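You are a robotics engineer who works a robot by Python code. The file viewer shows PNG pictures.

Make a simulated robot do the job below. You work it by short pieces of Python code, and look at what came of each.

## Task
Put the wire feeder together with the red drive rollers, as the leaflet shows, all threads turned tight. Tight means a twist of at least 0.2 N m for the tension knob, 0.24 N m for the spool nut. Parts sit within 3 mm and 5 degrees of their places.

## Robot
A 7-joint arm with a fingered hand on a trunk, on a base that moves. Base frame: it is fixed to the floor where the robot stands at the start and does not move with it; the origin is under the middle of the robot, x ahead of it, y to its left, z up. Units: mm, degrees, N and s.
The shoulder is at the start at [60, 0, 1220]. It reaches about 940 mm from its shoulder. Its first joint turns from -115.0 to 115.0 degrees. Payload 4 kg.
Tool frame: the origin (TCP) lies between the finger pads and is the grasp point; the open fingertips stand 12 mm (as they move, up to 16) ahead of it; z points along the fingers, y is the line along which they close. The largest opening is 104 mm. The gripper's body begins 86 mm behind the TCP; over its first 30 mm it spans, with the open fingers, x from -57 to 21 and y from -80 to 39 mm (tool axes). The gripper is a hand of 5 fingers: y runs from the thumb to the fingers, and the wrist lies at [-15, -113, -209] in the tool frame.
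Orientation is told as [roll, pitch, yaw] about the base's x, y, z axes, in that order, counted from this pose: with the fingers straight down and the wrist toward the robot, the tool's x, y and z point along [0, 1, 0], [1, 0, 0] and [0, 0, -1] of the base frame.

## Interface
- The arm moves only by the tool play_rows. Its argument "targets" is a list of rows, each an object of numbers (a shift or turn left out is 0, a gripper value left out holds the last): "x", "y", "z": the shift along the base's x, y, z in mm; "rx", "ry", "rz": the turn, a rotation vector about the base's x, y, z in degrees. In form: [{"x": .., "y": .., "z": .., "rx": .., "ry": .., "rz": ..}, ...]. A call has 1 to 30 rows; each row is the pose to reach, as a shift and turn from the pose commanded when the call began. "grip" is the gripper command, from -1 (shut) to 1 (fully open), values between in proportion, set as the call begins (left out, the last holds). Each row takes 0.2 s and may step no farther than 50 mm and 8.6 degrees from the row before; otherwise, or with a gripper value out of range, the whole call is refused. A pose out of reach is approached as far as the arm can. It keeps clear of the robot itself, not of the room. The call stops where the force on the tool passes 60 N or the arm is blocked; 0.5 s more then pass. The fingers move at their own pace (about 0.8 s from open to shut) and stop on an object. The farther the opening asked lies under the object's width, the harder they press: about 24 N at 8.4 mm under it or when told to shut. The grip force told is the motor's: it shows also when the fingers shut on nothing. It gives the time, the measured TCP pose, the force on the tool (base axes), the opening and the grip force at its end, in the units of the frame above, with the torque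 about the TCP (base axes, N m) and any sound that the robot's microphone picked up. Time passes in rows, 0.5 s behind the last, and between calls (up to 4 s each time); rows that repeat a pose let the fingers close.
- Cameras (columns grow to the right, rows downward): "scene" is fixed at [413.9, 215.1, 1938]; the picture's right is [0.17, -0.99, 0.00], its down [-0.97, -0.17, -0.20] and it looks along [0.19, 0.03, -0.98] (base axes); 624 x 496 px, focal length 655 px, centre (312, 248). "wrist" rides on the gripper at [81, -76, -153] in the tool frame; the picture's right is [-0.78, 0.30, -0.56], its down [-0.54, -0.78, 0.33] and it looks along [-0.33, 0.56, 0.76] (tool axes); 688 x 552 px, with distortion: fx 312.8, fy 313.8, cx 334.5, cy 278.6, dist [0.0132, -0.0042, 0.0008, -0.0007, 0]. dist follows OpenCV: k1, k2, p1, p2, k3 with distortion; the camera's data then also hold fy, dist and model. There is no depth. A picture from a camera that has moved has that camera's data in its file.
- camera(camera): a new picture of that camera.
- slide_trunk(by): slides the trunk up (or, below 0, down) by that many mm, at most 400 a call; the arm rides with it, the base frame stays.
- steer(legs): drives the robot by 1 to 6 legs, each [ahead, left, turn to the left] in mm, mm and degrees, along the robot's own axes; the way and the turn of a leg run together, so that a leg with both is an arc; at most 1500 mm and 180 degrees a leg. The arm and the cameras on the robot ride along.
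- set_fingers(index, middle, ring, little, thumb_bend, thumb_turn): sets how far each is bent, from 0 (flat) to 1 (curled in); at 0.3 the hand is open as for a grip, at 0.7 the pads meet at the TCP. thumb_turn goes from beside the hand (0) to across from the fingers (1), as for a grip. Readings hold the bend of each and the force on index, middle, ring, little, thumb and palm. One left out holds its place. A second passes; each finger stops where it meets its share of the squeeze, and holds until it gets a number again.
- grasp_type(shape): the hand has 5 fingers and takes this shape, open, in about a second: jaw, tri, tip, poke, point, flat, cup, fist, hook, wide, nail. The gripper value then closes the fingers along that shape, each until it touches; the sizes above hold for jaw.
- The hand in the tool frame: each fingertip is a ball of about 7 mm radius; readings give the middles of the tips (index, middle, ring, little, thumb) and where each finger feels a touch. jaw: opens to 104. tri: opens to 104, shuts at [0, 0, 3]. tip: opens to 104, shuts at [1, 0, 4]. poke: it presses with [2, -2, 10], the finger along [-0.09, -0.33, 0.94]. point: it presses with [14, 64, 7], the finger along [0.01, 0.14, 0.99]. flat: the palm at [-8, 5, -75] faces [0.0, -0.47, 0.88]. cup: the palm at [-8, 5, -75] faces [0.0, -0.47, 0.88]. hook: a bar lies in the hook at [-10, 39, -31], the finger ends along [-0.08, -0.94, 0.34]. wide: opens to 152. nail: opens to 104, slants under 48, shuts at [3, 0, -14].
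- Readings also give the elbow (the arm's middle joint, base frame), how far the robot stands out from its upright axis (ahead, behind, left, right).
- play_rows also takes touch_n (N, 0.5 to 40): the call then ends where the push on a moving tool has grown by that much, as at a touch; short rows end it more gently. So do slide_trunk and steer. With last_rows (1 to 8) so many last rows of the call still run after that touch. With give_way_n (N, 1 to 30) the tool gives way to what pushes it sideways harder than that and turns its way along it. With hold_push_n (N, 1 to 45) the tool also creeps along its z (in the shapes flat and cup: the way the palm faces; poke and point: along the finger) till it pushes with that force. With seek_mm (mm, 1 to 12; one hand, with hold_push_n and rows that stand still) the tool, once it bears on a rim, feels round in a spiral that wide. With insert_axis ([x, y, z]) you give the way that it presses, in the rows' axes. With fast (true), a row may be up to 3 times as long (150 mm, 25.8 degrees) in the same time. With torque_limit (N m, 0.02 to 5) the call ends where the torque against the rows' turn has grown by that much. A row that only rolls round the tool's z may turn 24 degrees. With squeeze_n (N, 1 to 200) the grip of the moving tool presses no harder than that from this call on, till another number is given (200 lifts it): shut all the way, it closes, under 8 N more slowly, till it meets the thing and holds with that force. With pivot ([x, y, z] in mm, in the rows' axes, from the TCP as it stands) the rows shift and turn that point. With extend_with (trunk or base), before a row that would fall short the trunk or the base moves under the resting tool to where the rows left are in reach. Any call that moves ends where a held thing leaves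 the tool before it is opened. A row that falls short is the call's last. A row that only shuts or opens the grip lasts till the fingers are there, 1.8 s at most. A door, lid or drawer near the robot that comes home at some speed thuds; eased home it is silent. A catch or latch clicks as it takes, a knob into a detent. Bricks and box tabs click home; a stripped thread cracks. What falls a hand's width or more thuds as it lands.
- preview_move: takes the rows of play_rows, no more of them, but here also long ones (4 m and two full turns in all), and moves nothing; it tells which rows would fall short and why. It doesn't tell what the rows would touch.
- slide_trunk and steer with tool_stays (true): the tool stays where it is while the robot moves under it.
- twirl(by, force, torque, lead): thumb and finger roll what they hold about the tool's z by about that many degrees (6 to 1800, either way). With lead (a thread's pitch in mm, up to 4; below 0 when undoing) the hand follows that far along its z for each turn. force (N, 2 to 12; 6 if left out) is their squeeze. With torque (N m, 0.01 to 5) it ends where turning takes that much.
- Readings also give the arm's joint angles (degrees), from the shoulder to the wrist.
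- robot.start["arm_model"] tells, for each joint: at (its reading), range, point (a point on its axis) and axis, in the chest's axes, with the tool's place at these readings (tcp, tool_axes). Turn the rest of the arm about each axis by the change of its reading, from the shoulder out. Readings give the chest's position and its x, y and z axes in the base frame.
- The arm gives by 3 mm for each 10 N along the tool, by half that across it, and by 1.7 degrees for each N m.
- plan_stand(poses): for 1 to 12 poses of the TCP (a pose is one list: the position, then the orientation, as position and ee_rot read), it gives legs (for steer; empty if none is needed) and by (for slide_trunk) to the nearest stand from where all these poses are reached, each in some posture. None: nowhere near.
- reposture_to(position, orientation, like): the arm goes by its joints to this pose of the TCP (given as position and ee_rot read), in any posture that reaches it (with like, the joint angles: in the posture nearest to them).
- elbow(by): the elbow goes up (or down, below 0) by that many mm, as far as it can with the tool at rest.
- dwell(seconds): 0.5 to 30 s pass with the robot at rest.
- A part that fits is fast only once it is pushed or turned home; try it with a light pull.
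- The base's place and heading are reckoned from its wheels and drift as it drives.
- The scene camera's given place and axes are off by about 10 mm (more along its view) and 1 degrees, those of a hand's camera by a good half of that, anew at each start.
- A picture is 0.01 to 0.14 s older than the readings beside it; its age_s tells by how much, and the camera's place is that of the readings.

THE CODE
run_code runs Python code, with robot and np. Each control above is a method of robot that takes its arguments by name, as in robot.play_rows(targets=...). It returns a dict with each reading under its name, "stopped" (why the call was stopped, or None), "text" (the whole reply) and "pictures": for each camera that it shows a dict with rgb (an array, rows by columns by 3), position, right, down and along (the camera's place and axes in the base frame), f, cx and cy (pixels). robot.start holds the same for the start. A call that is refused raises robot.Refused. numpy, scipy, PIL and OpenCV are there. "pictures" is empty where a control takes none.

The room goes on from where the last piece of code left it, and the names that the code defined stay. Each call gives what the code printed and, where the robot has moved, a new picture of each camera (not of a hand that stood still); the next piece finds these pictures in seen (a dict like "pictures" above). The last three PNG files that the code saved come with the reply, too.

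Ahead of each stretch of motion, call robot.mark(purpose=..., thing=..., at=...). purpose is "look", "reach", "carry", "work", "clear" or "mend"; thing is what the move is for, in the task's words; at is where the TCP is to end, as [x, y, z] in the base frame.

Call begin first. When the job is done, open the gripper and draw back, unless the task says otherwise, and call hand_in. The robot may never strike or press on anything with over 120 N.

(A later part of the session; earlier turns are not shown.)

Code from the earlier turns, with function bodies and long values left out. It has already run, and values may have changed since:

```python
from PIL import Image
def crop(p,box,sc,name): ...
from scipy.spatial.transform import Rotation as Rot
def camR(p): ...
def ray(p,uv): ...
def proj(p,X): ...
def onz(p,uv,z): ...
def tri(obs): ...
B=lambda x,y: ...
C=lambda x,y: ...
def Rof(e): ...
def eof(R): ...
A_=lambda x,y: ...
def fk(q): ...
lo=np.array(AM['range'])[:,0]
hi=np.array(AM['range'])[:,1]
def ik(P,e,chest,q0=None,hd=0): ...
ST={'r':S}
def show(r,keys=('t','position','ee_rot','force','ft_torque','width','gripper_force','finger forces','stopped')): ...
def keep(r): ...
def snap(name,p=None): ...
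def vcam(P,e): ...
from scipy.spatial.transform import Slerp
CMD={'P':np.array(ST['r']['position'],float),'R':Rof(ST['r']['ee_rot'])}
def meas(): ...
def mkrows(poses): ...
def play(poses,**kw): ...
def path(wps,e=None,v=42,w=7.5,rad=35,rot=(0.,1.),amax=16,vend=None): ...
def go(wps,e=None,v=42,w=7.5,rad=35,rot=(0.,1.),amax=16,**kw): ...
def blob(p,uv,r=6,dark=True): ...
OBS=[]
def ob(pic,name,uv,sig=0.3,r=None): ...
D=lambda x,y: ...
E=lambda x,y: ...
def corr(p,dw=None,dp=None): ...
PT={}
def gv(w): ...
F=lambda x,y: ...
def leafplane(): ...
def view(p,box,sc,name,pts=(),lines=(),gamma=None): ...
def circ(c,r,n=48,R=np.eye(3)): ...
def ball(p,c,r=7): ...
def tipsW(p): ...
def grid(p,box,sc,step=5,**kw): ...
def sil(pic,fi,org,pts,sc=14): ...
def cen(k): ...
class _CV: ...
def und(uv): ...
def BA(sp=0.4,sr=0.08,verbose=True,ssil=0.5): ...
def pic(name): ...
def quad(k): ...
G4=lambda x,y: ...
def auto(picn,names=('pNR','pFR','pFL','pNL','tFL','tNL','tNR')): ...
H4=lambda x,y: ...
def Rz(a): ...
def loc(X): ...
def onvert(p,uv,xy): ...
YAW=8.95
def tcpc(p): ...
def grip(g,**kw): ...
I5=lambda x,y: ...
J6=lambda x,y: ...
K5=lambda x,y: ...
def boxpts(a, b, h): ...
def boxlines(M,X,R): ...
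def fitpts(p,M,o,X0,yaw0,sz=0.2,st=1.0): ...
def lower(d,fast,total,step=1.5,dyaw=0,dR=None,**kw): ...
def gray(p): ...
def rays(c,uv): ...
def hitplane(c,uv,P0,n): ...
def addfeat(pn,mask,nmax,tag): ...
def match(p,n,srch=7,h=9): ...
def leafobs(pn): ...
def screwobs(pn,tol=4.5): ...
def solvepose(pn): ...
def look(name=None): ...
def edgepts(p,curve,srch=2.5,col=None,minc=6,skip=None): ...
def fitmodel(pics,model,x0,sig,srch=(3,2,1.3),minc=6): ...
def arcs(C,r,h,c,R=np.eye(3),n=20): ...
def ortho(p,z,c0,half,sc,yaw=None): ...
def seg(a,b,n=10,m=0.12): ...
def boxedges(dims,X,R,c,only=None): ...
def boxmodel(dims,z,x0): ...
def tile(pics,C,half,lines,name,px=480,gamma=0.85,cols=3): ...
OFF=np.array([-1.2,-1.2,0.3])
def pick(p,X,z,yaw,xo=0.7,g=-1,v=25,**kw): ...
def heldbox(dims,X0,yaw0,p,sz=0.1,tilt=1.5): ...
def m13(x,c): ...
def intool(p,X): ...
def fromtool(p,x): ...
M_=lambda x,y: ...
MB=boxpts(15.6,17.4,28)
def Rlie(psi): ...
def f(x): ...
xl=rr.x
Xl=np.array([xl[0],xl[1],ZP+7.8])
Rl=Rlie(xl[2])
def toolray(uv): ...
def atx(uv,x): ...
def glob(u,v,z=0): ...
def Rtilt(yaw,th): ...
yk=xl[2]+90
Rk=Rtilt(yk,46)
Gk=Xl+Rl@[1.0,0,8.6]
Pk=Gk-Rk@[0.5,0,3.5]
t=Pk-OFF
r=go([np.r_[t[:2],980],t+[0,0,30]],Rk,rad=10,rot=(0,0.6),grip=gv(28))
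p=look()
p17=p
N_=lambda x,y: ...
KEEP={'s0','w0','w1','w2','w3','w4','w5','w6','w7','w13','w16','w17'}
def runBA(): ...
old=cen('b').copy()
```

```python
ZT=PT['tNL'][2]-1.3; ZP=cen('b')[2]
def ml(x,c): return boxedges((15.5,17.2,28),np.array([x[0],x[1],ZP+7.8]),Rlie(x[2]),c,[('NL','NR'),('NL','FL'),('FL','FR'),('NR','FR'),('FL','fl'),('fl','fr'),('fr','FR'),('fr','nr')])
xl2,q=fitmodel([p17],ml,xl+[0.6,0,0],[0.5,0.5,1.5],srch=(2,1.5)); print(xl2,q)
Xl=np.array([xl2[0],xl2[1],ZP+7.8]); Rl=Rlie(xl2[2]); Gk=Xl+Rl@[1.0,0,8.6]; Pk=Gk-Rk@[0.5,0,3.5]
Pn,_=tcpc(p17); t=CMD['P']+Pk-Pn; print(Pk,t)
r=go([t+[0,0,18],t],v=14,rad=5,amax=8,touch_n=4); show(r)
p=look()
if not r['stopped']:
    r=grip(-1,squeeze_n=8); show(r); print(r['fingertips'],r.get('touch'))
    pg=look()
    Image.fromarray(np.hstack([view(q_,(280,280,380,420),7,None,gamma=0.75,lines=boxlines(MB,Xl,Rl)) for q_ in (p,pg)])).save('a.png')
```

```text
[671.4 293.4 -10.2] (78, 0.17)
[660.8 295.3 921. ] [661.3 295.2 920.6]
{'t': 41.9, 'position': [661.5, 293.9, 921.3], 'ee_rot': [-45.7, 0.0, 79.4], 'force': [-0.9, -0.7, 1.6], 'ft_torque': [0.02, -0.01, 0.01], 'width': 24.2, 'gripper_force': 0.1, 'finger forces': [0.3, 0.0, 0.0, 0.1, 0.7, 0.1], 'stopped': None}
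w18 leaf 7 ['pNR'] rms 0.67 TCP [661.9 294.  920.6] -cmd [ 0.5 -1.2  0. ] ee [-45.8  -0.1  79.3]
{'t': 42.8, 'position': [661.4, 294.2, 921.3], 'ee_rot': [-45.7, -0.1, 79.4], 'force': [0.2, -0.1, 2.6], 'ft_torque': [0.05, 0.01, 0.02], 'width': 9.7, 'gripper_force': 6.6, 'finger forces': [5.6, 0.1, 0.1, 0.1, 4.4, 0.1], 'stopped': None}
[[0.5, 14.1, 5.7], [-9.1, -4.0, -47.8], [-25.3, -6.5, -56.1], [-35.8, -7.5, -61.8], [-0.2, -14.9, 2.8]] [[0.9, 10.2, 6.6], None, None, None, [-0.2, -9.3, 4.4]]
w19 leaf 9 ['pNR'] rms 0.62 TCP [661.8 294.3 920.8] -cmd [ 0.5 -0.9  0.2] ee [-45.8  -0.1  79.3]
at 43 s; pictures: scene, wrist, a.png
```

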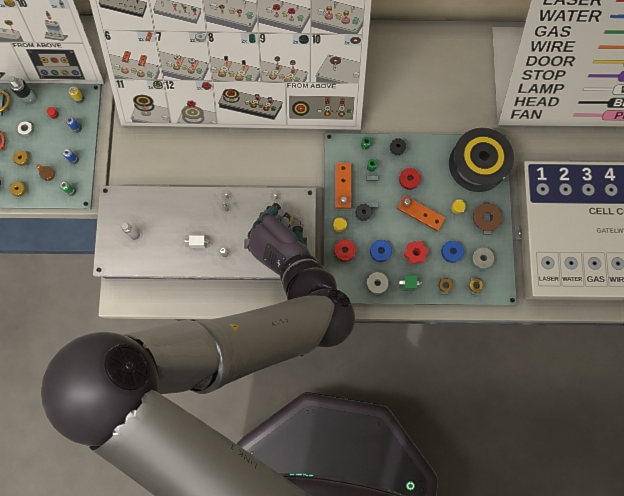

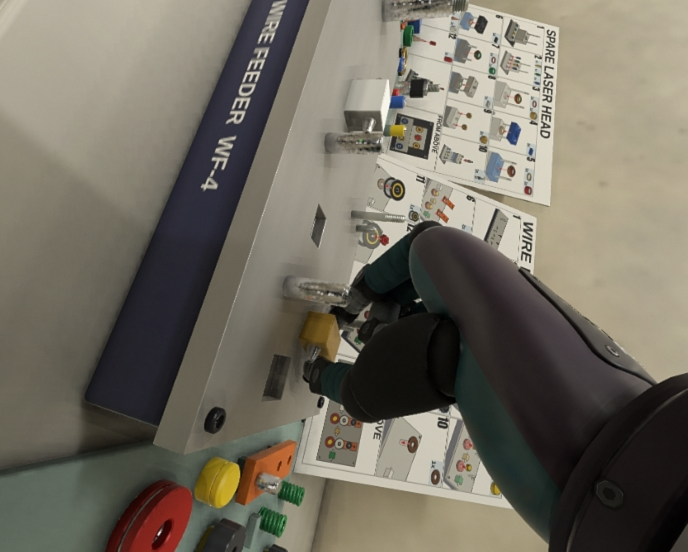

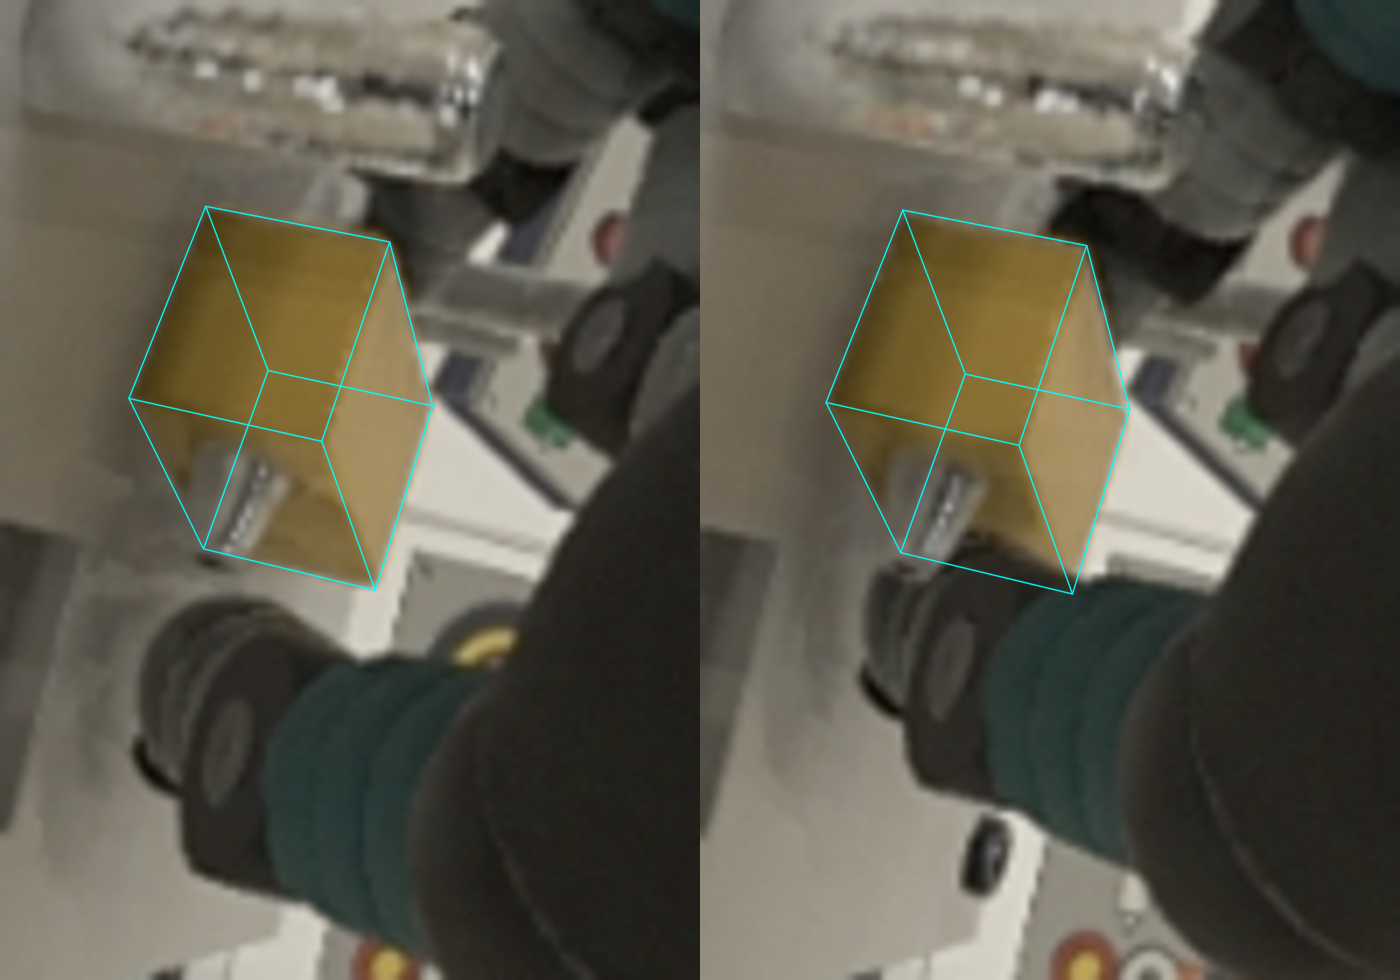

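```python
Rb=pg['R'].T@Rl; off=intool(pg,Xl); print(off)
beta=-32.
Rp=Rz(beta)@Rb.T; print(eof(Rp),Rp@[0,0,-1])
Fp=glob(68,132,0); t=Fp+[0,0,10]-Rp@off-np.array([-0.8,-0.8,0.])
robot.mark(purpose='mend',thing='brass middle guide',at=(t-[0,0,10]).tolist())
ps=path([np.r_[CMD['P'][:2],990],np.r_[t[:2],990],t],Rp,v=32,w=7,rad=35,rot=(0.15,0.85),amax=10); print(len(ps),robot.preview_move(targets=mkrows(ps))['text'][:200])
r=play(ps); show(r); print(r['fingertips'],r['elbow'],r['joint angles'])
p=look()
Xh=fromtool(p,off); Rh=p['R']@Rb; print(Xh-Fp,Rot.from_matrix(Rh).as_euler('xyz',degrees=True))
view(p,(240,260,400,440),6,'a.png',gamma=0.75,lines=boxlines(MB,Xh,Rh))
```

```text
[-4.1  0.8  9.4]
[44.2  0.4 57.9] [ 0.6 -0.4  0.7]
21 every row is in reach
fingertips at the last pose, as now bent (base frame): [[675.0, 500.0, 925.0], [703.0, 461.0, 957.0], [716.0, 450.0, 952.0], [725.0, 442.0, 948.0], [661.0, 474.0, 927.0]]
{'t': 47.4, 'position': [671.8, 486.6, 929.3], 'ee_rot': [44.3, 0.4, 57.7], 'force': [0.3, -0.7, -1.1], 'ft_torque': [0.0, -0.01, 0.01], 'width': 11.4, 'gripper_force': 8.4, 'finger forces': [7.8, 0.1, 0.0, 0.0, 7.8, 0.0], 'stopped': None}
[[0.9, 12.3, 4.1], [-8.3, -1.8, -57.3], [-24.8, -4.4, -65.3], [-36.4, -4.6, -70.0], [0.5, -14.4, 3.8]] [488.3, 303.8, 1313.9] [-32.9, 74.9, -25.4, 65.9, -87.9, -73.1, 106.5]
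w20 leaf 6 ['pFL'] rms 0.11 TCP [671.9 483.6 928.6] -cmd [ 0.5 -2.3 -0.3] ee [44.4  0.4 57.8]
[ 1.3 -1.5  9.7] [  0.1   0.2 -32.1]
at 47 s; pictures: scene, wrist, a.png
```

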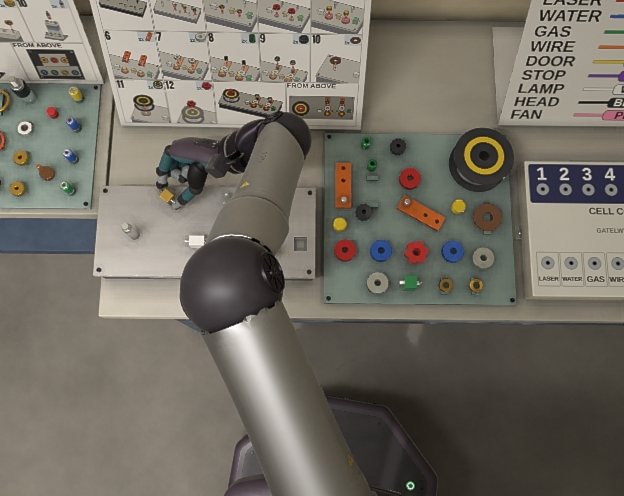

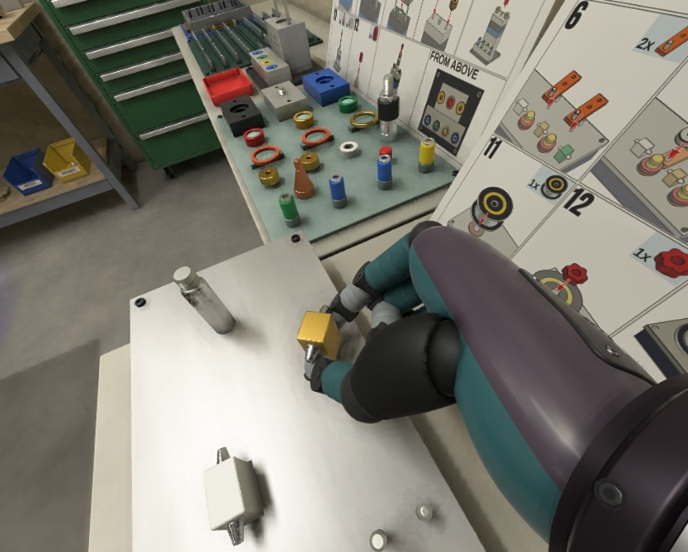

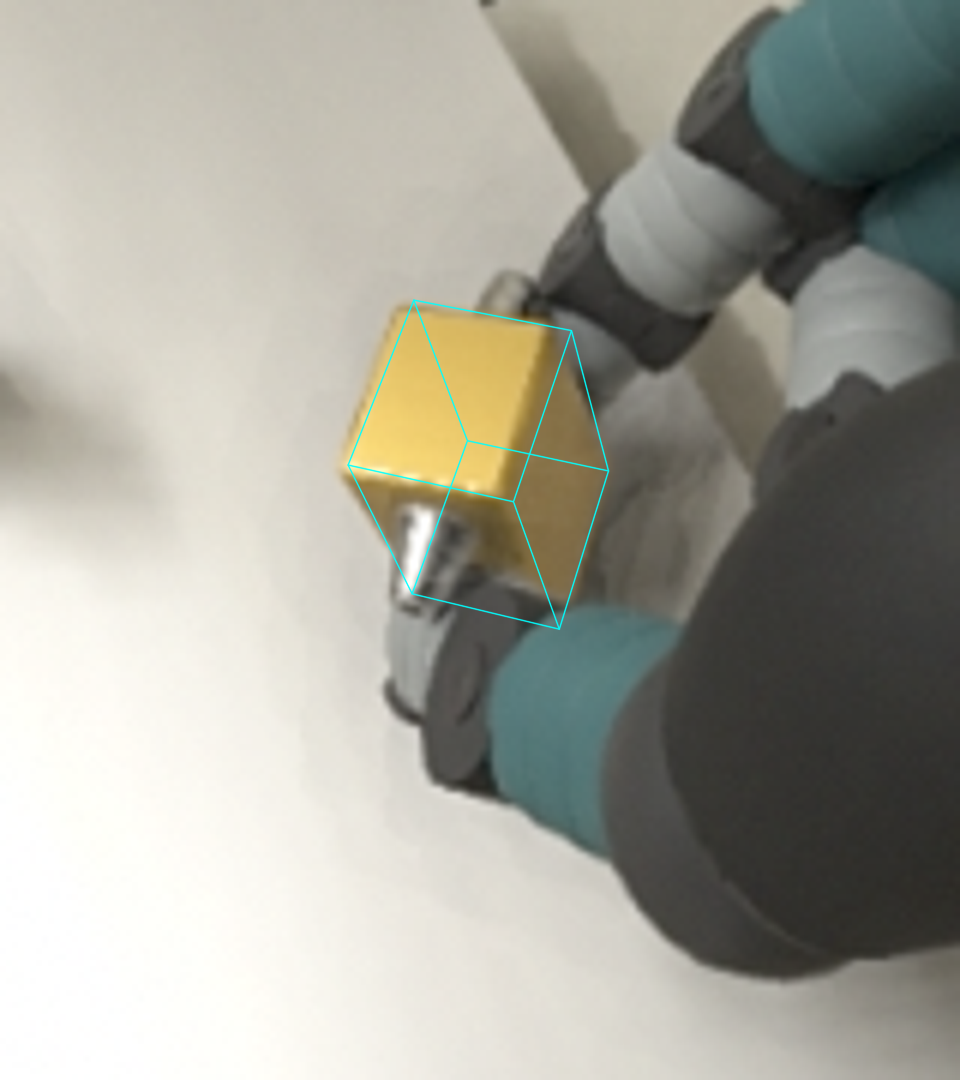

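```python
p20=p
P0=CMD['P'].copy()
r=play([(P0-[0,0,z],CMD['R']) for z in (3,6,7.5,8.5,9.5,10.5,11.5)],touch_n=1.5); show(r)
r=grip(gv(44)); show(r)
p=look()
mb2=boxmodel((15.5,17.2,28),ZP,None)
x,q=fitmodel([p],mb2,[Xh[0],Xh[1],-32],[3,3,5],srch=(4,2.5,1.5)); print(x,q)
view(p,(240,260,400,440),6,'a.png',gamma=0.9,lines=mb2(x,corr(p)))
```

```text
{'t': 49.0, 'position': [672.1, 485.5, 921.4], 'ee_rot': [44.3, 0.4, 57.7], 'force': [-0.9, 0.3, -0.7], 'ft_torque': [-0.04, 0.02, 0.04], 'width': 12.4, 'gripper_force': 8.4, 'finger forces': [8.2, 0.0, 0.0, 0.1, 8.9, 0.0], 'stopped': "stopped in row 6: the force on the tool changed by as much as was asked; the commanded pose now lies on the row's line, as far along as the tool got"}
{'t': 50.4, 'position': [671.4, 485.0, 921.9], 'ee_rot': [44.4, 0.2, 57.7], 'force': [-0.4, 1.1, 0.7], 'ft_torque': [0.03, -0.01, 0.01], 'width': 44.4, 'gripper_force': 0.0, 'finger forces': [0.7, 0.0, 0.0, 0.0, 0.3, 0.1], 'stopped': None}
w21 leaf 6 ['pFL'] rms 0.10 TCP [671.3 484.  921.5] -cmd [-0.8 -1.5  0.1] ee [44.4  0.4 57.8]
[667.9 487.2 -35.5] (89, 0.25)
at 50 s; pictures: scene, wrist, a.png
```

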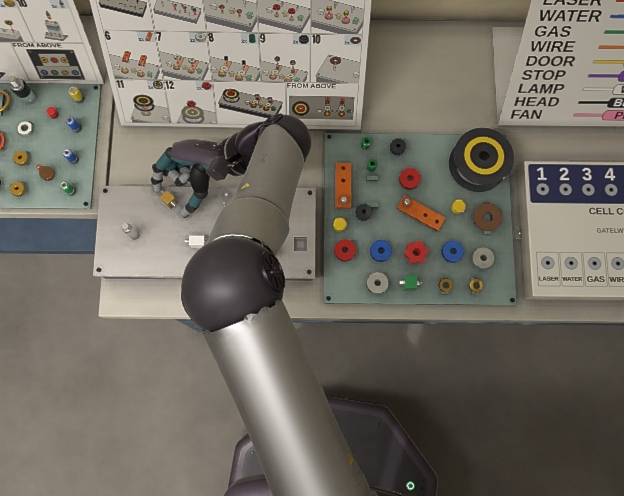

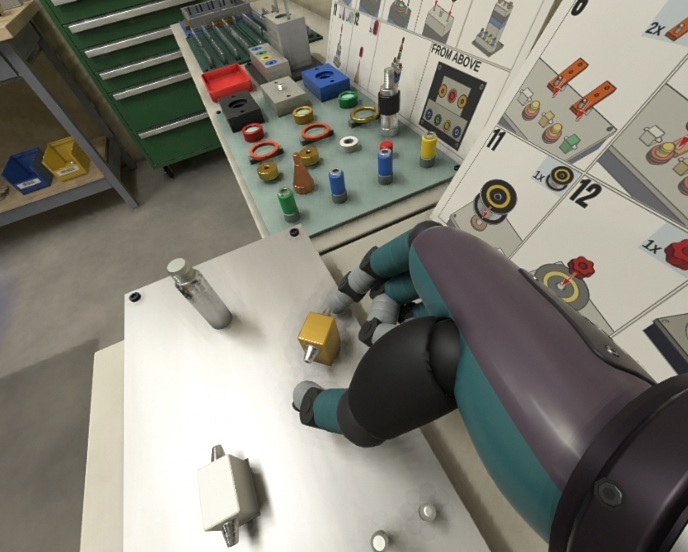

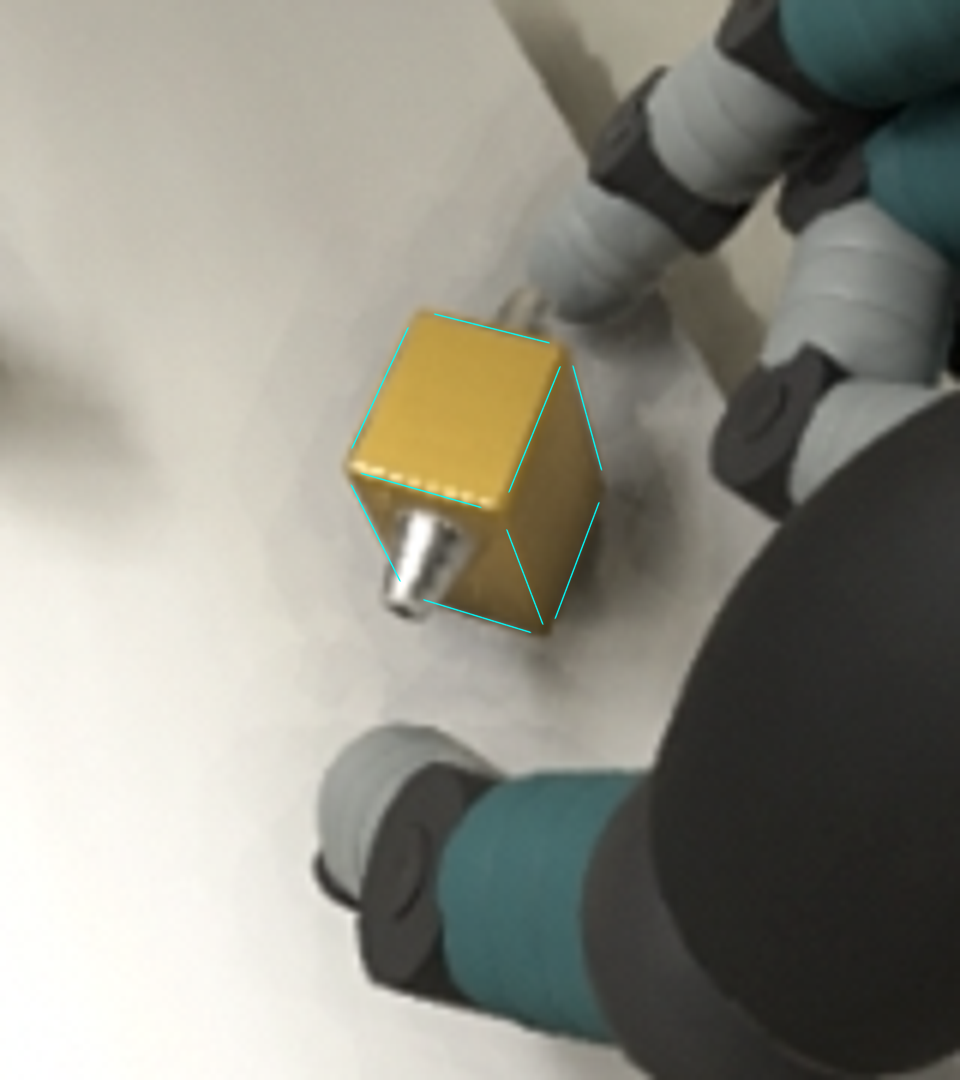

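```python
xb=x.copy(); p21=p
robot.mark(purpose='mend',thing='brass middle guide',at=[xb[0],xb[1],ZP+24])
t=np.array([xb[0],xb[1],ZP+50])-[-1.2,-1.5,0]
R1=Rof([0,0,xb[2]]); P0=CMD['P'].copy(); Rs=Slerp([0,1],Rot.from_matrix([CMD['R'],R1]))
zs=[6,18,34,46,53,57,59,60,60,60,60,59,57,54,50,46,42]; n=len(zs); ps=[]
g=np.r_[0,0,0,np.cumsum([2,5,7.5,8.2,8.2,8.2,8.2,8.2,8.2,8.2,8.2,8.2,7,4])]; ang=np.degrees(Rot.from_matrix(R1@CMD['R'].T).magnitude()); print(ang,g[-1]); g/=g[-1]
for z,s in zip(zs,g): ps.append((np.r_[P0[:2]+(t-P0)[:2]*s,P0[2]+z],Rs(s).as_matrix()))
ps.append((t,R1))
print(robot.preview_move(targets=mkrows(ps))['text'][:200])
r=play(ps); show(r)
p=look()
x,q=fitmodel([p],mb2,xb,[2,2,4]); print(x,q,'to go',x[:2]-p['P'][:2])
tile([p],[x[0],x[1],ZP+14],30,lambda c:mb2(x,c),'a.png',px=700)
```

```text
100.77003593390161 99.30000000000001
would fall short: row 13, 14, 15, 16, 17, 18 (row 13: joint 7 at its end (1 is at the shoulder); short by 2.0 mm and 8.0 degrees; another posture of the arm reaches the last pose; with extend_with the
{'t': 53.5, 'position': [670.2, 488.2, 981.0], 'ee_rot': [14.8, 8.7, -2.9], 'force': [-0.1, -0.2, 0.3], 'ft_torque': [0.01, 0.01, -0.05], 'width': 43.9, 'gripper_force': 0.0, 'finger forces': [0.1, 0.1, 0.0, 0.0, 0.0, 0.0], 'stopped': None}
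w22 leaf 25 ['pFL'] rms 0.07 TCP [669.9 486.9 980.8] -cmd [ 0.8 -1.8 21.5] ee [14.8  8.9 -2.9]
[667.9 487.  -35.7] (69, 0.12) to go [-2.   0.1]
at 54 s; pictures: scene, wrist, a.png
```

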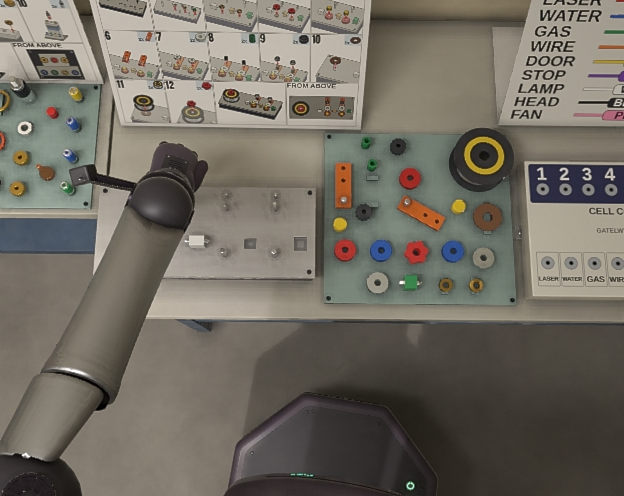

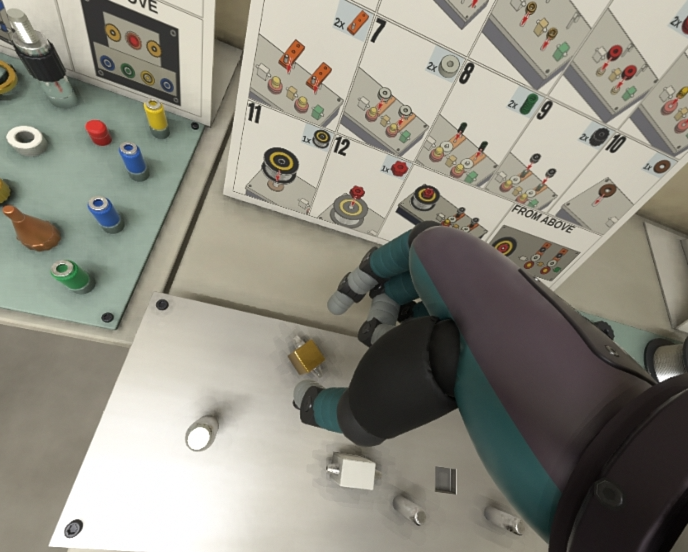

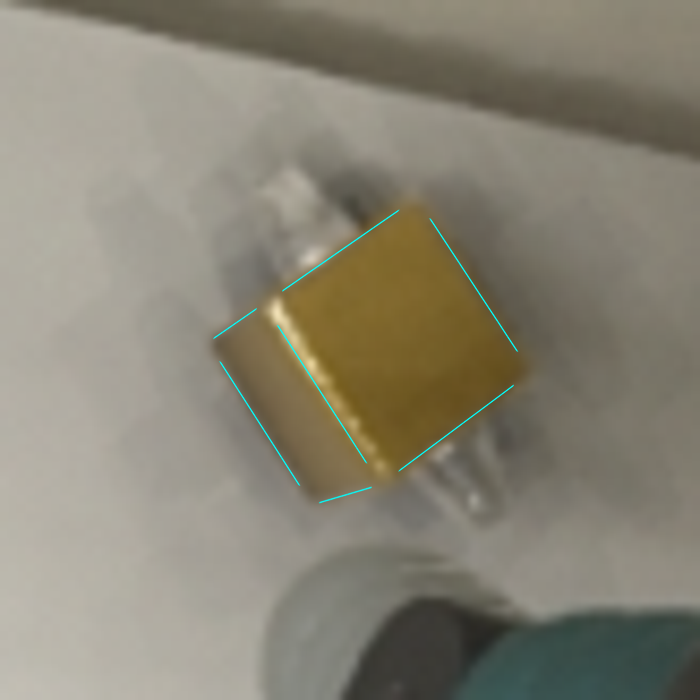

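```python
print(r['text']); xb=x.copy()
qn=np.array(r['joint angles']); ch=np.array(r['chest position'])
sols=[]
rng=np.random.default_rng(0)
for i in range(40):
    q0=np.clip(qn+rng.normal(0,1,7)*[20,20,40,15,70,40,80],lo+2,hi-2); q,e=ik(t,[0,0,xb[2]],ch,q0)
    if e<0.5: sols.append(q)
sols.sort(key=lambda q:np.abs(q-qn).max())
for q in sols[:25]: print(q,np.abs(q-qn).max().round(),fk(q)[2][3]+ch)
```

```text
t: 53.5
position: [670.2, 488.2, 981.0]
ee_rot: [14.8, 8.7, -2.9]
force: [-0.1, -0.2, 0.3]
ft_torque: [0.01, 0.01, -0.05]
width: 43.9
gripper_force: 0.0
shape: tip
bend: [0.53, 0.93, 0.95, 0.96, 0.53, 1.0]
finger forces: [0.1, 0.1, 0.0, 0.0, 0.0, 0.0]
fingertips: [[-0.3, 28.8, 4.6], [-8.9, -4.1, -47.1], [-24.9, -7.5, -56.0], [-35.3, -8.3, -61.9], [0.1, -29.9, 3.4]]
joint angles: [-79.1, 69.4, -64.3, 92.3, -91.5, -37.9, 172.3]
elbow: [266.2, 444.8, 1342.3]
out of reach, approached as far as the arm can: row 13 (row 13: joint 7 at its end (1 is at the shoulder); short by 2.0 mm and 8.0 degrees)
joints allow a turn about the tool's z of: [0.0, -180.0]
trunk travel left (down, up): [-801.0, 189.0]
robot x, y, heading: [146.4, 120.0, 0.2]
stands out: [581.0, 276.0, 392.0, 276.0]
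chest position: [147.3, 122.4, 1220.0]
chest axes: [[1.0, 0.0006, -0.0011], [-0.0006, 1.0, -0.0021], [0.0011, 0.0021, 1.0]]
[-67.5  62.6 -30.9  74.4 -13.7  46.3  97.5] 84.0 [ 325.   408.5 1381.7]
[-67.1  62.4 -30.2  74.4 -14.6  46.4  98.1] 84.0 [ 326.7  407.1 1382.8]
[-67.   62.3 -30.   74.4 -14.9  46.4  98.2] 84.0 [ 327.3  406.7 1383.2]
[-66.7  62.2 -29.4  74.4 -15.6  46.5  98.7] 84.0 [ 328.7  405.6 1384.1]
[-64.2  61.  -25.   74.4 -21.   47.3 101.9] 85.0 [ 339.5  397.  1390.1]
[-70.5  64.4 -36.5  74.4  -6.3  45.7  93.1] 85.0 [ 311.4  418.9 1371.9]
[-64.1  61.  -24.8  74.4 -21.3  47.3 102. ] 85.0 [ 340.   396.6 1390.4]
[-63.   60.6 -22.9  74.4 -23.5  47.7 103.3] 86.0 [ 344.6  393.  1392.6]
[-70.8  64.5 -37.   74.4  -5.7  45.7  92.7] 86.0 [ 310.3  419.8 1371. ]
[-62.5  60.4 -22.   74.4 -24.6  47.9 103.9] 86.0 [ 346.9  391.1 1393.6]
[-61.   59.9 -19.4  74.4 -27.5  48.5 105.6] 86.0 [ 353.2  386.1 1396.2]
[-71.1  64.7 -37.5  74.4  -5.   45.7  92.3] 86.0 [ 309.1  420.7 1370. ]
[-60.3  59.7 -18.3  74.4 -28.8  48.8 106.3] 87.0 [ 355.9  383.9 1397.2]
[-60.1  59.6 -18.   74.4 -29.1  48.9 106.5] 87.0 [ 356.6  383.2 1397.5]
[-59.8  59.5 -17.4  74.4 -29.7  49.  106.9] 87.0 [ 358.   382.1 1398. ]
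[-59.7  59.5 -17.3  74.4 -29.9  49.1 106.9] 87.0 [ 358.3  381.8 1398.1]
[-58.8  59.3 -15.7  74.4 -31.6  49.5 107.9] 87.0 [ 362.1  378.7 1399.3]
[-57.3  59.  -13.2  74.4 -34.3  50.2 109.3] 88.0 [ 368.3  373.7 1401.1]
[-56.2  58.8 -11.3  74.4 -36.2  50.8 110.4] 89.0 [ 372.7  370.  1402.1]
[-56.1  58.7 -11.2  74.4 -36.3  50.8 110.4] 89.0 [ 373.   369.8 1402.2]
[-55.1  58.6  -9.6  74.4 -38.   51.3 111.3] 89.0 [ 377.   366.4 1403. ]
[-54.3  58.5  -8.2  74.4 -39.4  51.8 112. ] 90.0 [ 380.3  363.7 1403.6]
[-53.6  58.4  -7.   74.4 -40.6  52.2 112.6] 90.0 [ 383.1  361.3 1404. ]
[-52.6  58.3  -5.3  74.4 -42.3  52.8 113.5] 91.0 [ 387.3  357.7 1404.5]
[-52.2  58.3  -4.8  74.4 -42.8  52.9 113.7] 91.0 [ 388.6  356.7 1404.6]
at 54 s; pictures: none, as the robot has not moved
```

```python
for q0 in ([-67.5,62.6,-30.9,74.4,-13.7,46.3,97.5],[-56,58.7,-11,74.4,-36,50.8,110],[-80,72,-55,74.4,18,46,78]):
  for zt in (985,):
    qg,e=ik(np.r_[t[:2],zt],[0,0,xb[2]],ch,np.array(q0,float)); print(qg,e)
    for s in np.linspace(0,1,7):
        P,R,_=fk(qn+(qg-qn)*s); print('   ',P+ch,eof(R))
```

```text
[-67.7  59.7 -31.2  74.9 -14.   48.2  96.1] 9.327845467628626e-05
    [670.9 487.5 983.9] [15.   8.7 -2.9]
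    [ 713.2  522.8 1002. ] [20.1 -3.2 -2. ]
    [ 746.5  535.  1020.9] [ 22.3 -12.5  -7. ]
    [ 764.5  526.9 1030.2] [ 21.9 -17.1 -15.2]
    [ 760.3  508.1 1024.2] [ 18.1 -16.4 -23.9]
    [ 728.7  491.6 1005.5] [ 10.6 -10.6 -30.9]
    [669.1 488.7 985. ] [  0.   -0.  -35.7]
[-56.   55.8 -11.   74.9 -35.9  52.7 108.6] 9.732379318389356e-05
    [670.9 487.5 983.9] [15.   8.7 -2.9]
    [707.  515.5 983.7] [19.3 -0.5 -2.8]
    [735.3 527.2 988.5] [21.2 -7.8 -7.4]
    [750.5 523.4 991.9] [ 20.7 -11.7 -14.9]
    [746.8 509.9 990.3] [ 17.2 -11.6 -23.1]
    [719.7 495.7 985.4] [ 10.1  -7.6 -30.3]
    [669.1 488.7 985. ] [  0.   -0.  -35.7]
[-79.3  69.6 -55.2  74.9  17.9  48.7  76.8] 0.00012391227522640962
    [670.9 487.5 983.9] [15.   8.7 -2.9]
    [ 724.9  525.8 1020.5] [20.4 -7.4 -1.8]
    [ 764.9  533.  1055.3] [ 22.4 -19.6  -7.8]
    [ 783.9  515.8 1071.5] [ 21.9 -25.4 -17.6]
    [ 775.7  490.5 1060.3] [ 17.9 -23.7 -27.1]
    [ 736.9  476.7 1025.9] [  9.9 -15.  -33.3]
    [669.1 488.7 985. ] [  0.   -0.  -35.7]
at 54 s; pictures: none, as the robot has not moved
```

```python
CMD['P'],CMD['R']=meas()
qg,e=ik(t,[0,0,xb[2]],ch,np.array([-56,58.7,-11,74.4,-36,50.8,110.]))
for k in (0,0.3,0.6,1.0):
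  for amp in (1,1.6):
    ps=[]
    for s in np.linspace(0,1,11)[1:]:
        P,R,_=fk(qn+(qg-qn)*s); Pl=CMD['P']+(t-CMD['P'])*s**2; Rl_=Slerp([0,1],Rot.from_matrix([CMD['R'],Rof([0,0,xb[2]])]))(s).as_matrix()
        R=Rot.from_rotvec(Rot.from_matrix(R@Rl_.T).as_rotvec()*amp).as_matrix()@Rl_
        ps.append((Pl+k*(P+ch-Pl)*[1,1,0],R))
    print(k,amp,robot.preview_move(targets=mkrows(ps))['text'].split('\n')[0][:160])
```

```text
0 1 every row is in reach
0 1.6 every row is in reach
0.3 1 every row is in reach
0.3 1.6 every row is in reach
0.6 1 every row is in reach
0.6 1.6 every row is in reach
1.0 1 every row is in reach
1.0 1.6 every row is in reach
at 54 s; pictures: scene, wrist
```

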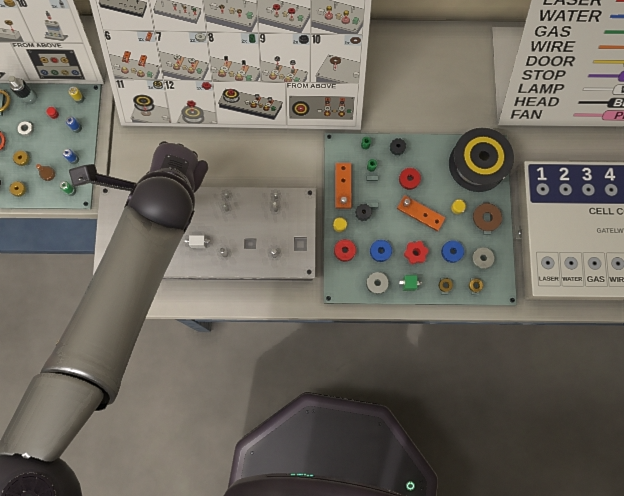

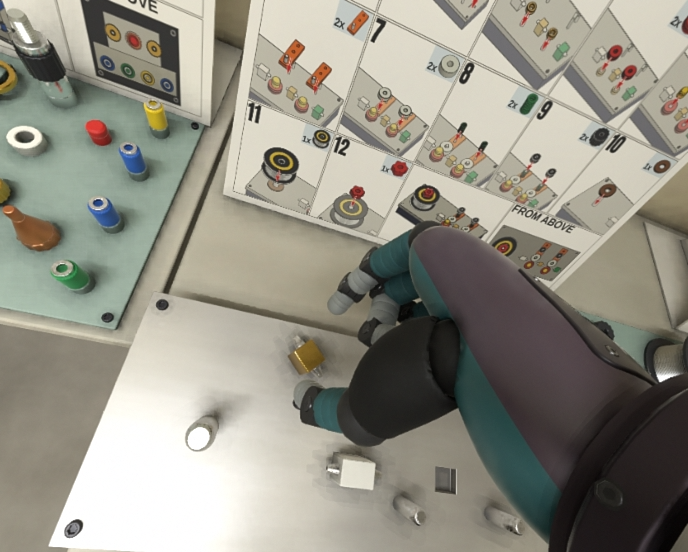

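```python
def reach_ok(ps):
    tx=robot.preview_move(targets=mkrows(ps))['text'].split('\n')[0]
    if not tx.startswith('every row'): raise RuntimeError(tx)
def go(wps,e=None,v=42,w=7.5,rad=35,rot=(0.,1.),amax=16,**kw):
    ps=path(wps,e,v,w,rad,rot,amax); assert len(ps)<=30,len(ps); reach_ok(ps)
    return play(ps,**kw)
ps=[]
for s in np.linspace(0,1,11)[1:]:
    P,R,_=fk(qn+(qg-qn)*s); ps.append((CMD['P']+(t-CMD['P'])*s**3,R))
ps[-1]=(t,Rof([0,0,xb[2]]))
st=[np.degrees(Rot.from_matrix(b[1]@a[1].T).magnitude()) for a,b in zip([(0,CMD['R'])]+ps,ps)]; print(np.array(st))
if max(st)>8.5:
    ps=[]
    for s in np.linspace(0,1,14)[1:]:
        P,R,_=fk(qn+(qg-qn)*s); ps.append((CMD['P']+(t-CMD['P'])*s**3,R))
    ps[-1]=(t,Rof([0,0,xb[2]]))
reach_ok(ps)
r=play(ps,grip=gv(36)); show(r); print(r['joint angles'])
p=look()
x,q=fitmodel([p],boxmodel((15.5,17.2,28),ZP,None),xb,[2,2,4]); print(x,q,'to go',x[:2]-p['P'][:2])
```

```text
[6.2 5.5 5.1 4.9 5.1 5.5 6.1 6.9 7.8 8.7]
{'t': 56.7, 'position': [667.4, 489.1, 959.1], 'ee_rot': [-0.1, -0.1, -35.6], 'force': [-0.3, -0.1, -0.3], 'ft_torque': [0.01, -0.03, -0.03], 'width': 36.7, 'gripper_force': 0.1, 'finger forces': [0.1, 0.0, 0.0, 0.0, 0.1, 0.0], 'stopped': None}
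[-57.6, 58.6, -13.4, 74.9, -34.4, 50.1, 109.6]
w23 leaf 19 ['pFL', 'tFL'] rms 0.33 TCP [667.1 488.2 958.8] -cmd [-2.  -0.6 -0.5] ee [ -0.1  -0.2 -35.6]
[667.7 486.6 -35.8] (79, 0.22) to go [ 0.6 -1.6]
at 57 s; pictures: scene, wrist
```

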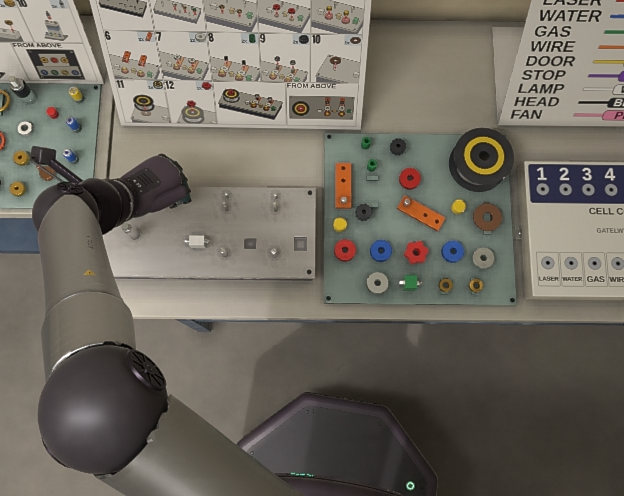

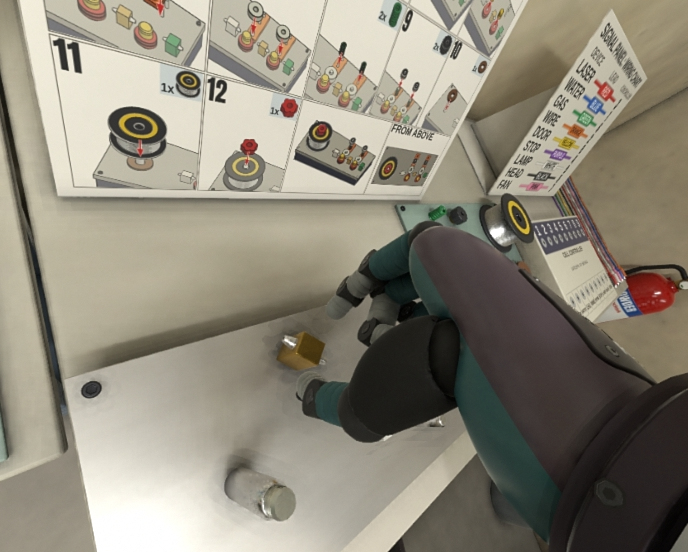

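```python
xb=x.copy()
r=pick(p,xb,ZP+23.3,xb[2],xo=0.3,squeeze_n=8)
pg=look()
DB=(15.5,17.2,28)
xh,m=heldbox(DB,[xb[0],xb[1],ZP],xb[2],pg)
tile([pg],xh[:3]+[0,0,14],24,lambda c:m(xh,c),'a.png',px=700,gamma=0.7)
```

```text
{'t': 57.8, 'position': [668.5, 487.7, 933.1], 'ee_rot': [0.0, -0.1, -35.6], 'force': [-0.2, -0.6, -0.6], 'ft_torque': [0.01, 0.03, -0.02], 'width': 36.7, 'gripper_force': 0.1, 'finger forces': [0.1, 0.0, 0.0, 0.0, 0.1, 0.0], 'stopped': None}
{'t': 59.6, 'position': [668.4, 487.8, 932.7], 'ee_rot': [0.0, 0.0, -35.6], 'force': [0.1, 0.2, -0.4], 'ft_torque': [0.0, -0.04, 0.0], 'width': 11.9, 'gripper_force': 8.0, 'finger forces': [7.8, 0.1, 0.1, 0.1, 7.8, 0.0], 'stopped': None}
[1.2, 10.7, 4.7] [-9.4, -2.7, -52.8] [0.7, -14.9, 3.0] [[1.4, 5.7, 4.1], None, None, None, [-0.3, -10.3, 3.0]]
w24 leaf 18 ['pFL', 'tFL'] rms 0.35 TCP [668.  486.5 932.4] -cmd [-1.3 -0.6 -0.8] ee [ -0.   -0.2 -35.6]
held [667.7 487.9 909.4   1.8   0.1 -33.3] (59, 0.12)
at 60 s; pictures: scene, wrist, a.png
```

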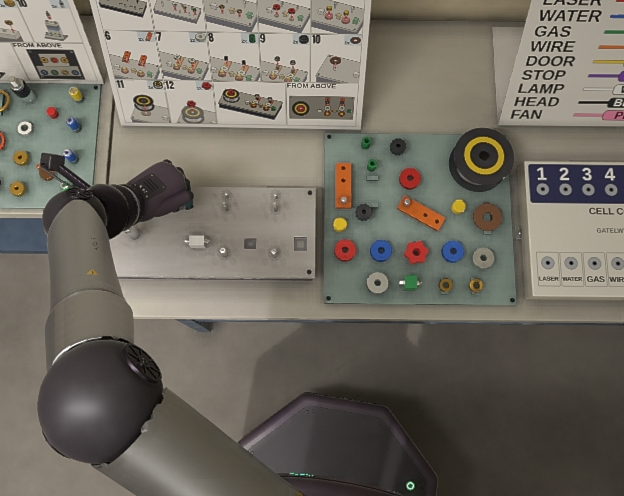

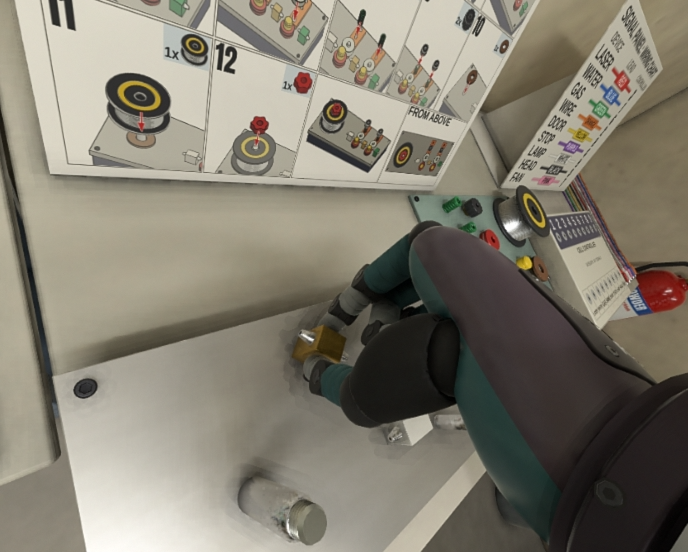

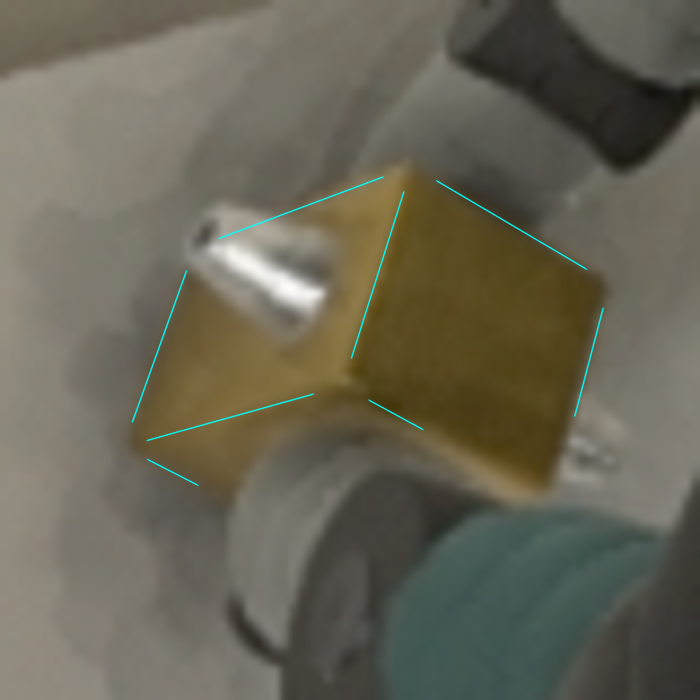

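```python
off=intool(pg,xh); print(off)
yaw=YAW-(xh[5]-eof(CMD['R'])[2])
OFF=np.array([-1.1,-0.8,-0.2])
t=cen('b')+[0,0,6]-Rof([0,0,yaw])@off-OFF
robot.mark(purpose='carry',thing='brass middle guide',at=(t-[0,0,14]).tolist())
r=go([np.r_[CMD['P'][:2],985],[t[0],t[1],985],t],[0,0,yaw],rad=30,rot=(0.1,0.8),v=35,amax=12); show(r); print(r['fingertips'])
p=look()
xh2,m=heldbox(DB,fromtool(p,off),YAW,p)
print('to pocket',cen('b')-xh2[:3])
tile([p],xh2[:3]+[0,0,10],28,lambda c:m(xh2,c)+[quad('b')],'a.png',px=800,gamma=0.7)
```

```text
[ 1.  -1.2 23. ]
{'t': 62.6, 'position': [623.4, 346.0, 939.4], 'ee_rot': [-0.2, 0.2, 6.7], 'force': [0.4, 0.2, -0.6], 'ft_torque': [0.02, -0.01, 0.0], 'width': 11.3, 'gripper_force': 7.8, 'finger forces': [7.6, 0.1, 0.0, 0.0, 7.7, 0.1], 'stopped': None}
[[1.2, 10.7, 4.7], [-8.2, -1.5, -58.8], [-25.0, -4.4, -66.4], [-37.1, -7.2, -71.1], [0.7, -14.9, 3.0]]
w25 leaf 20 ['pNR', 'tNL'] rms 0.07 TCP [622.5 345.5 939.1] -cmd [-1.2 -1.2  0.5] ee [-0.2  0.1  6.6]
held [621.1 346.2 916.1   1.5   0.8   8.2] (63, 0.13)
to pocket [ 0.3  0.5 -6.7]
at 63 s; pictures: scene, wrist, a.png
```

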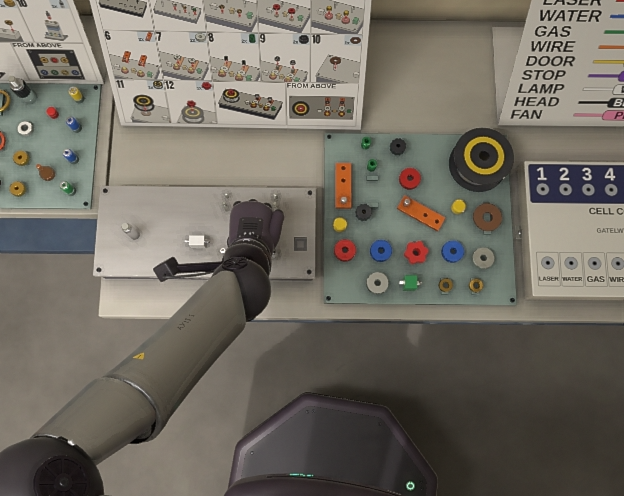

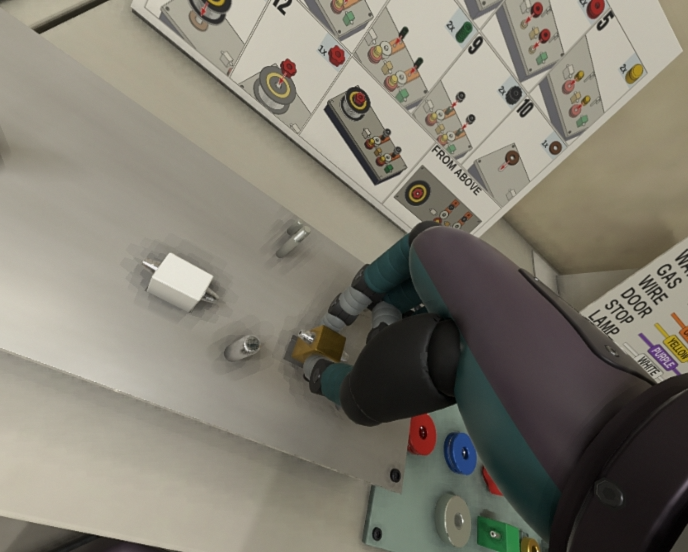

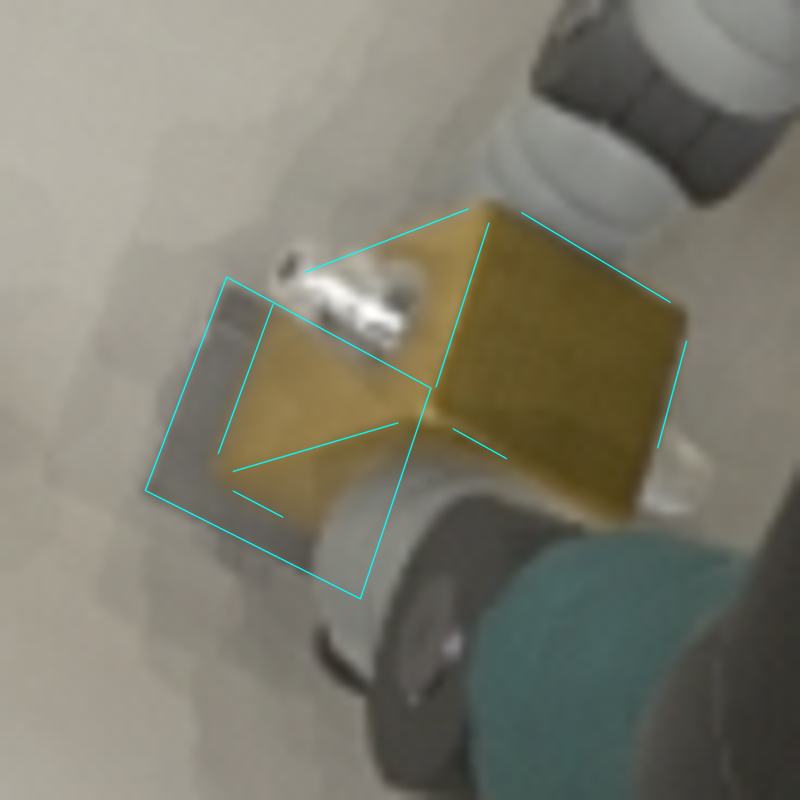

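```python
z0=p['P'][2]
r=lower([0.3,0.5],3,16.8,dyaw=0.4,touch_n=4); show(r)
p=look(); depth=ZP-fromtool(p,off)[2]; print('depth',depth)
if depth>6.5:
    robot.mark(purpose='clear',thing='brass middle guide',at=[622,346,980])
    r=grip(gv(42)); show(r)
    p=look()
    mb3=boxmodel(DB,ZP-8,None)
    tile([p],cen('b')+[0,0,10],28,lambda c:mb3([*cen('b')[:2],YAW],c)+[quad('b')],'a.png',px=700,gamma=0.7)
```

```text
{'t': 64.6, 'position': [622.3, 347.1, 933.0], 'ee_rot': [-0.3, 0.0, 7.1], 'force': [0.4, -0.6, 1.2], 'ft_torque': [-0.01, 0.0, 0.03], 'width': 10.6, 'gripper_force': 8.2, 'finger forces': [7.8, 0.1, 0.1, 0.0, 7.5, 0.0], 'stopped': "stopped in row 8: the force on the tool changed by as much as was asked; the commanded pose now lies on the row's line, as far along as the tool got"}
w26 leaf 20 ['pNR'] rms 0.04 TCP [623.3 346.4 932.6] -cmd [ 1.  -0.7 -0.4] ee [-0.3  0.2  7. ]
depth -0.23183895630677398
at 65 s; pictures: scene, wrist
```

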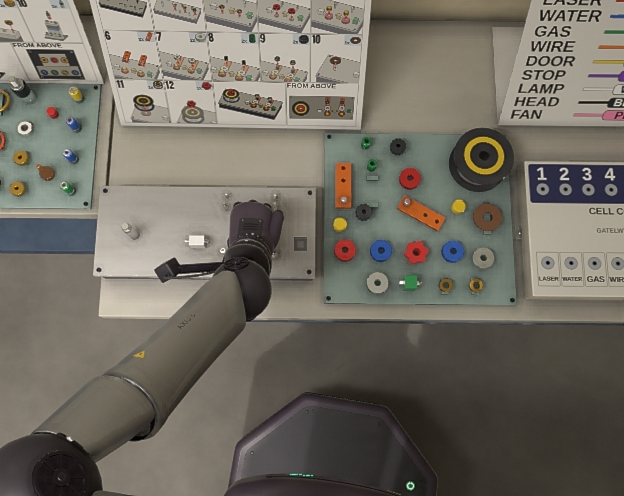

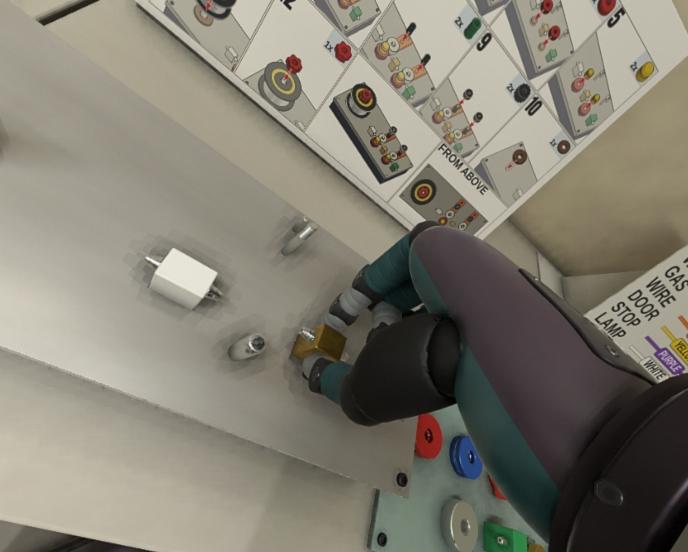

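```python
xh3,m=heldbox(DB,fromtool(p,off),YAW,p)
print('to pocket',cen('b')-xh3[:3],[np.round(loc(PT['b'+k]),1).tolist() for k in('FL','FR','NR','NL')])
a=tile([p],xh3[:3]+[0,0,6],18,lambda c:m(xh3,c)+[quad('b')],None,px=750,gamma=0.7);b=tile([p],xh3[:3]+[0,0,6],18,lambda c:[],None,px=750,gamma=0.7)
Image.fromarray(np.hstack([a,b])).save('a.png')
```

```text
held [622.3 348.4 909.6   4.2   1.3   6.7] (61, 0.13)
to pocket [-1.  -1.7 -0.2] [[8.7, 9.5, 0.0], [8.4, -9.7, 0.0], [-8.6, -9.4, -0.0], [-8.4, 9.6, -0.0]]
at 65 s; pictures: a.png
```

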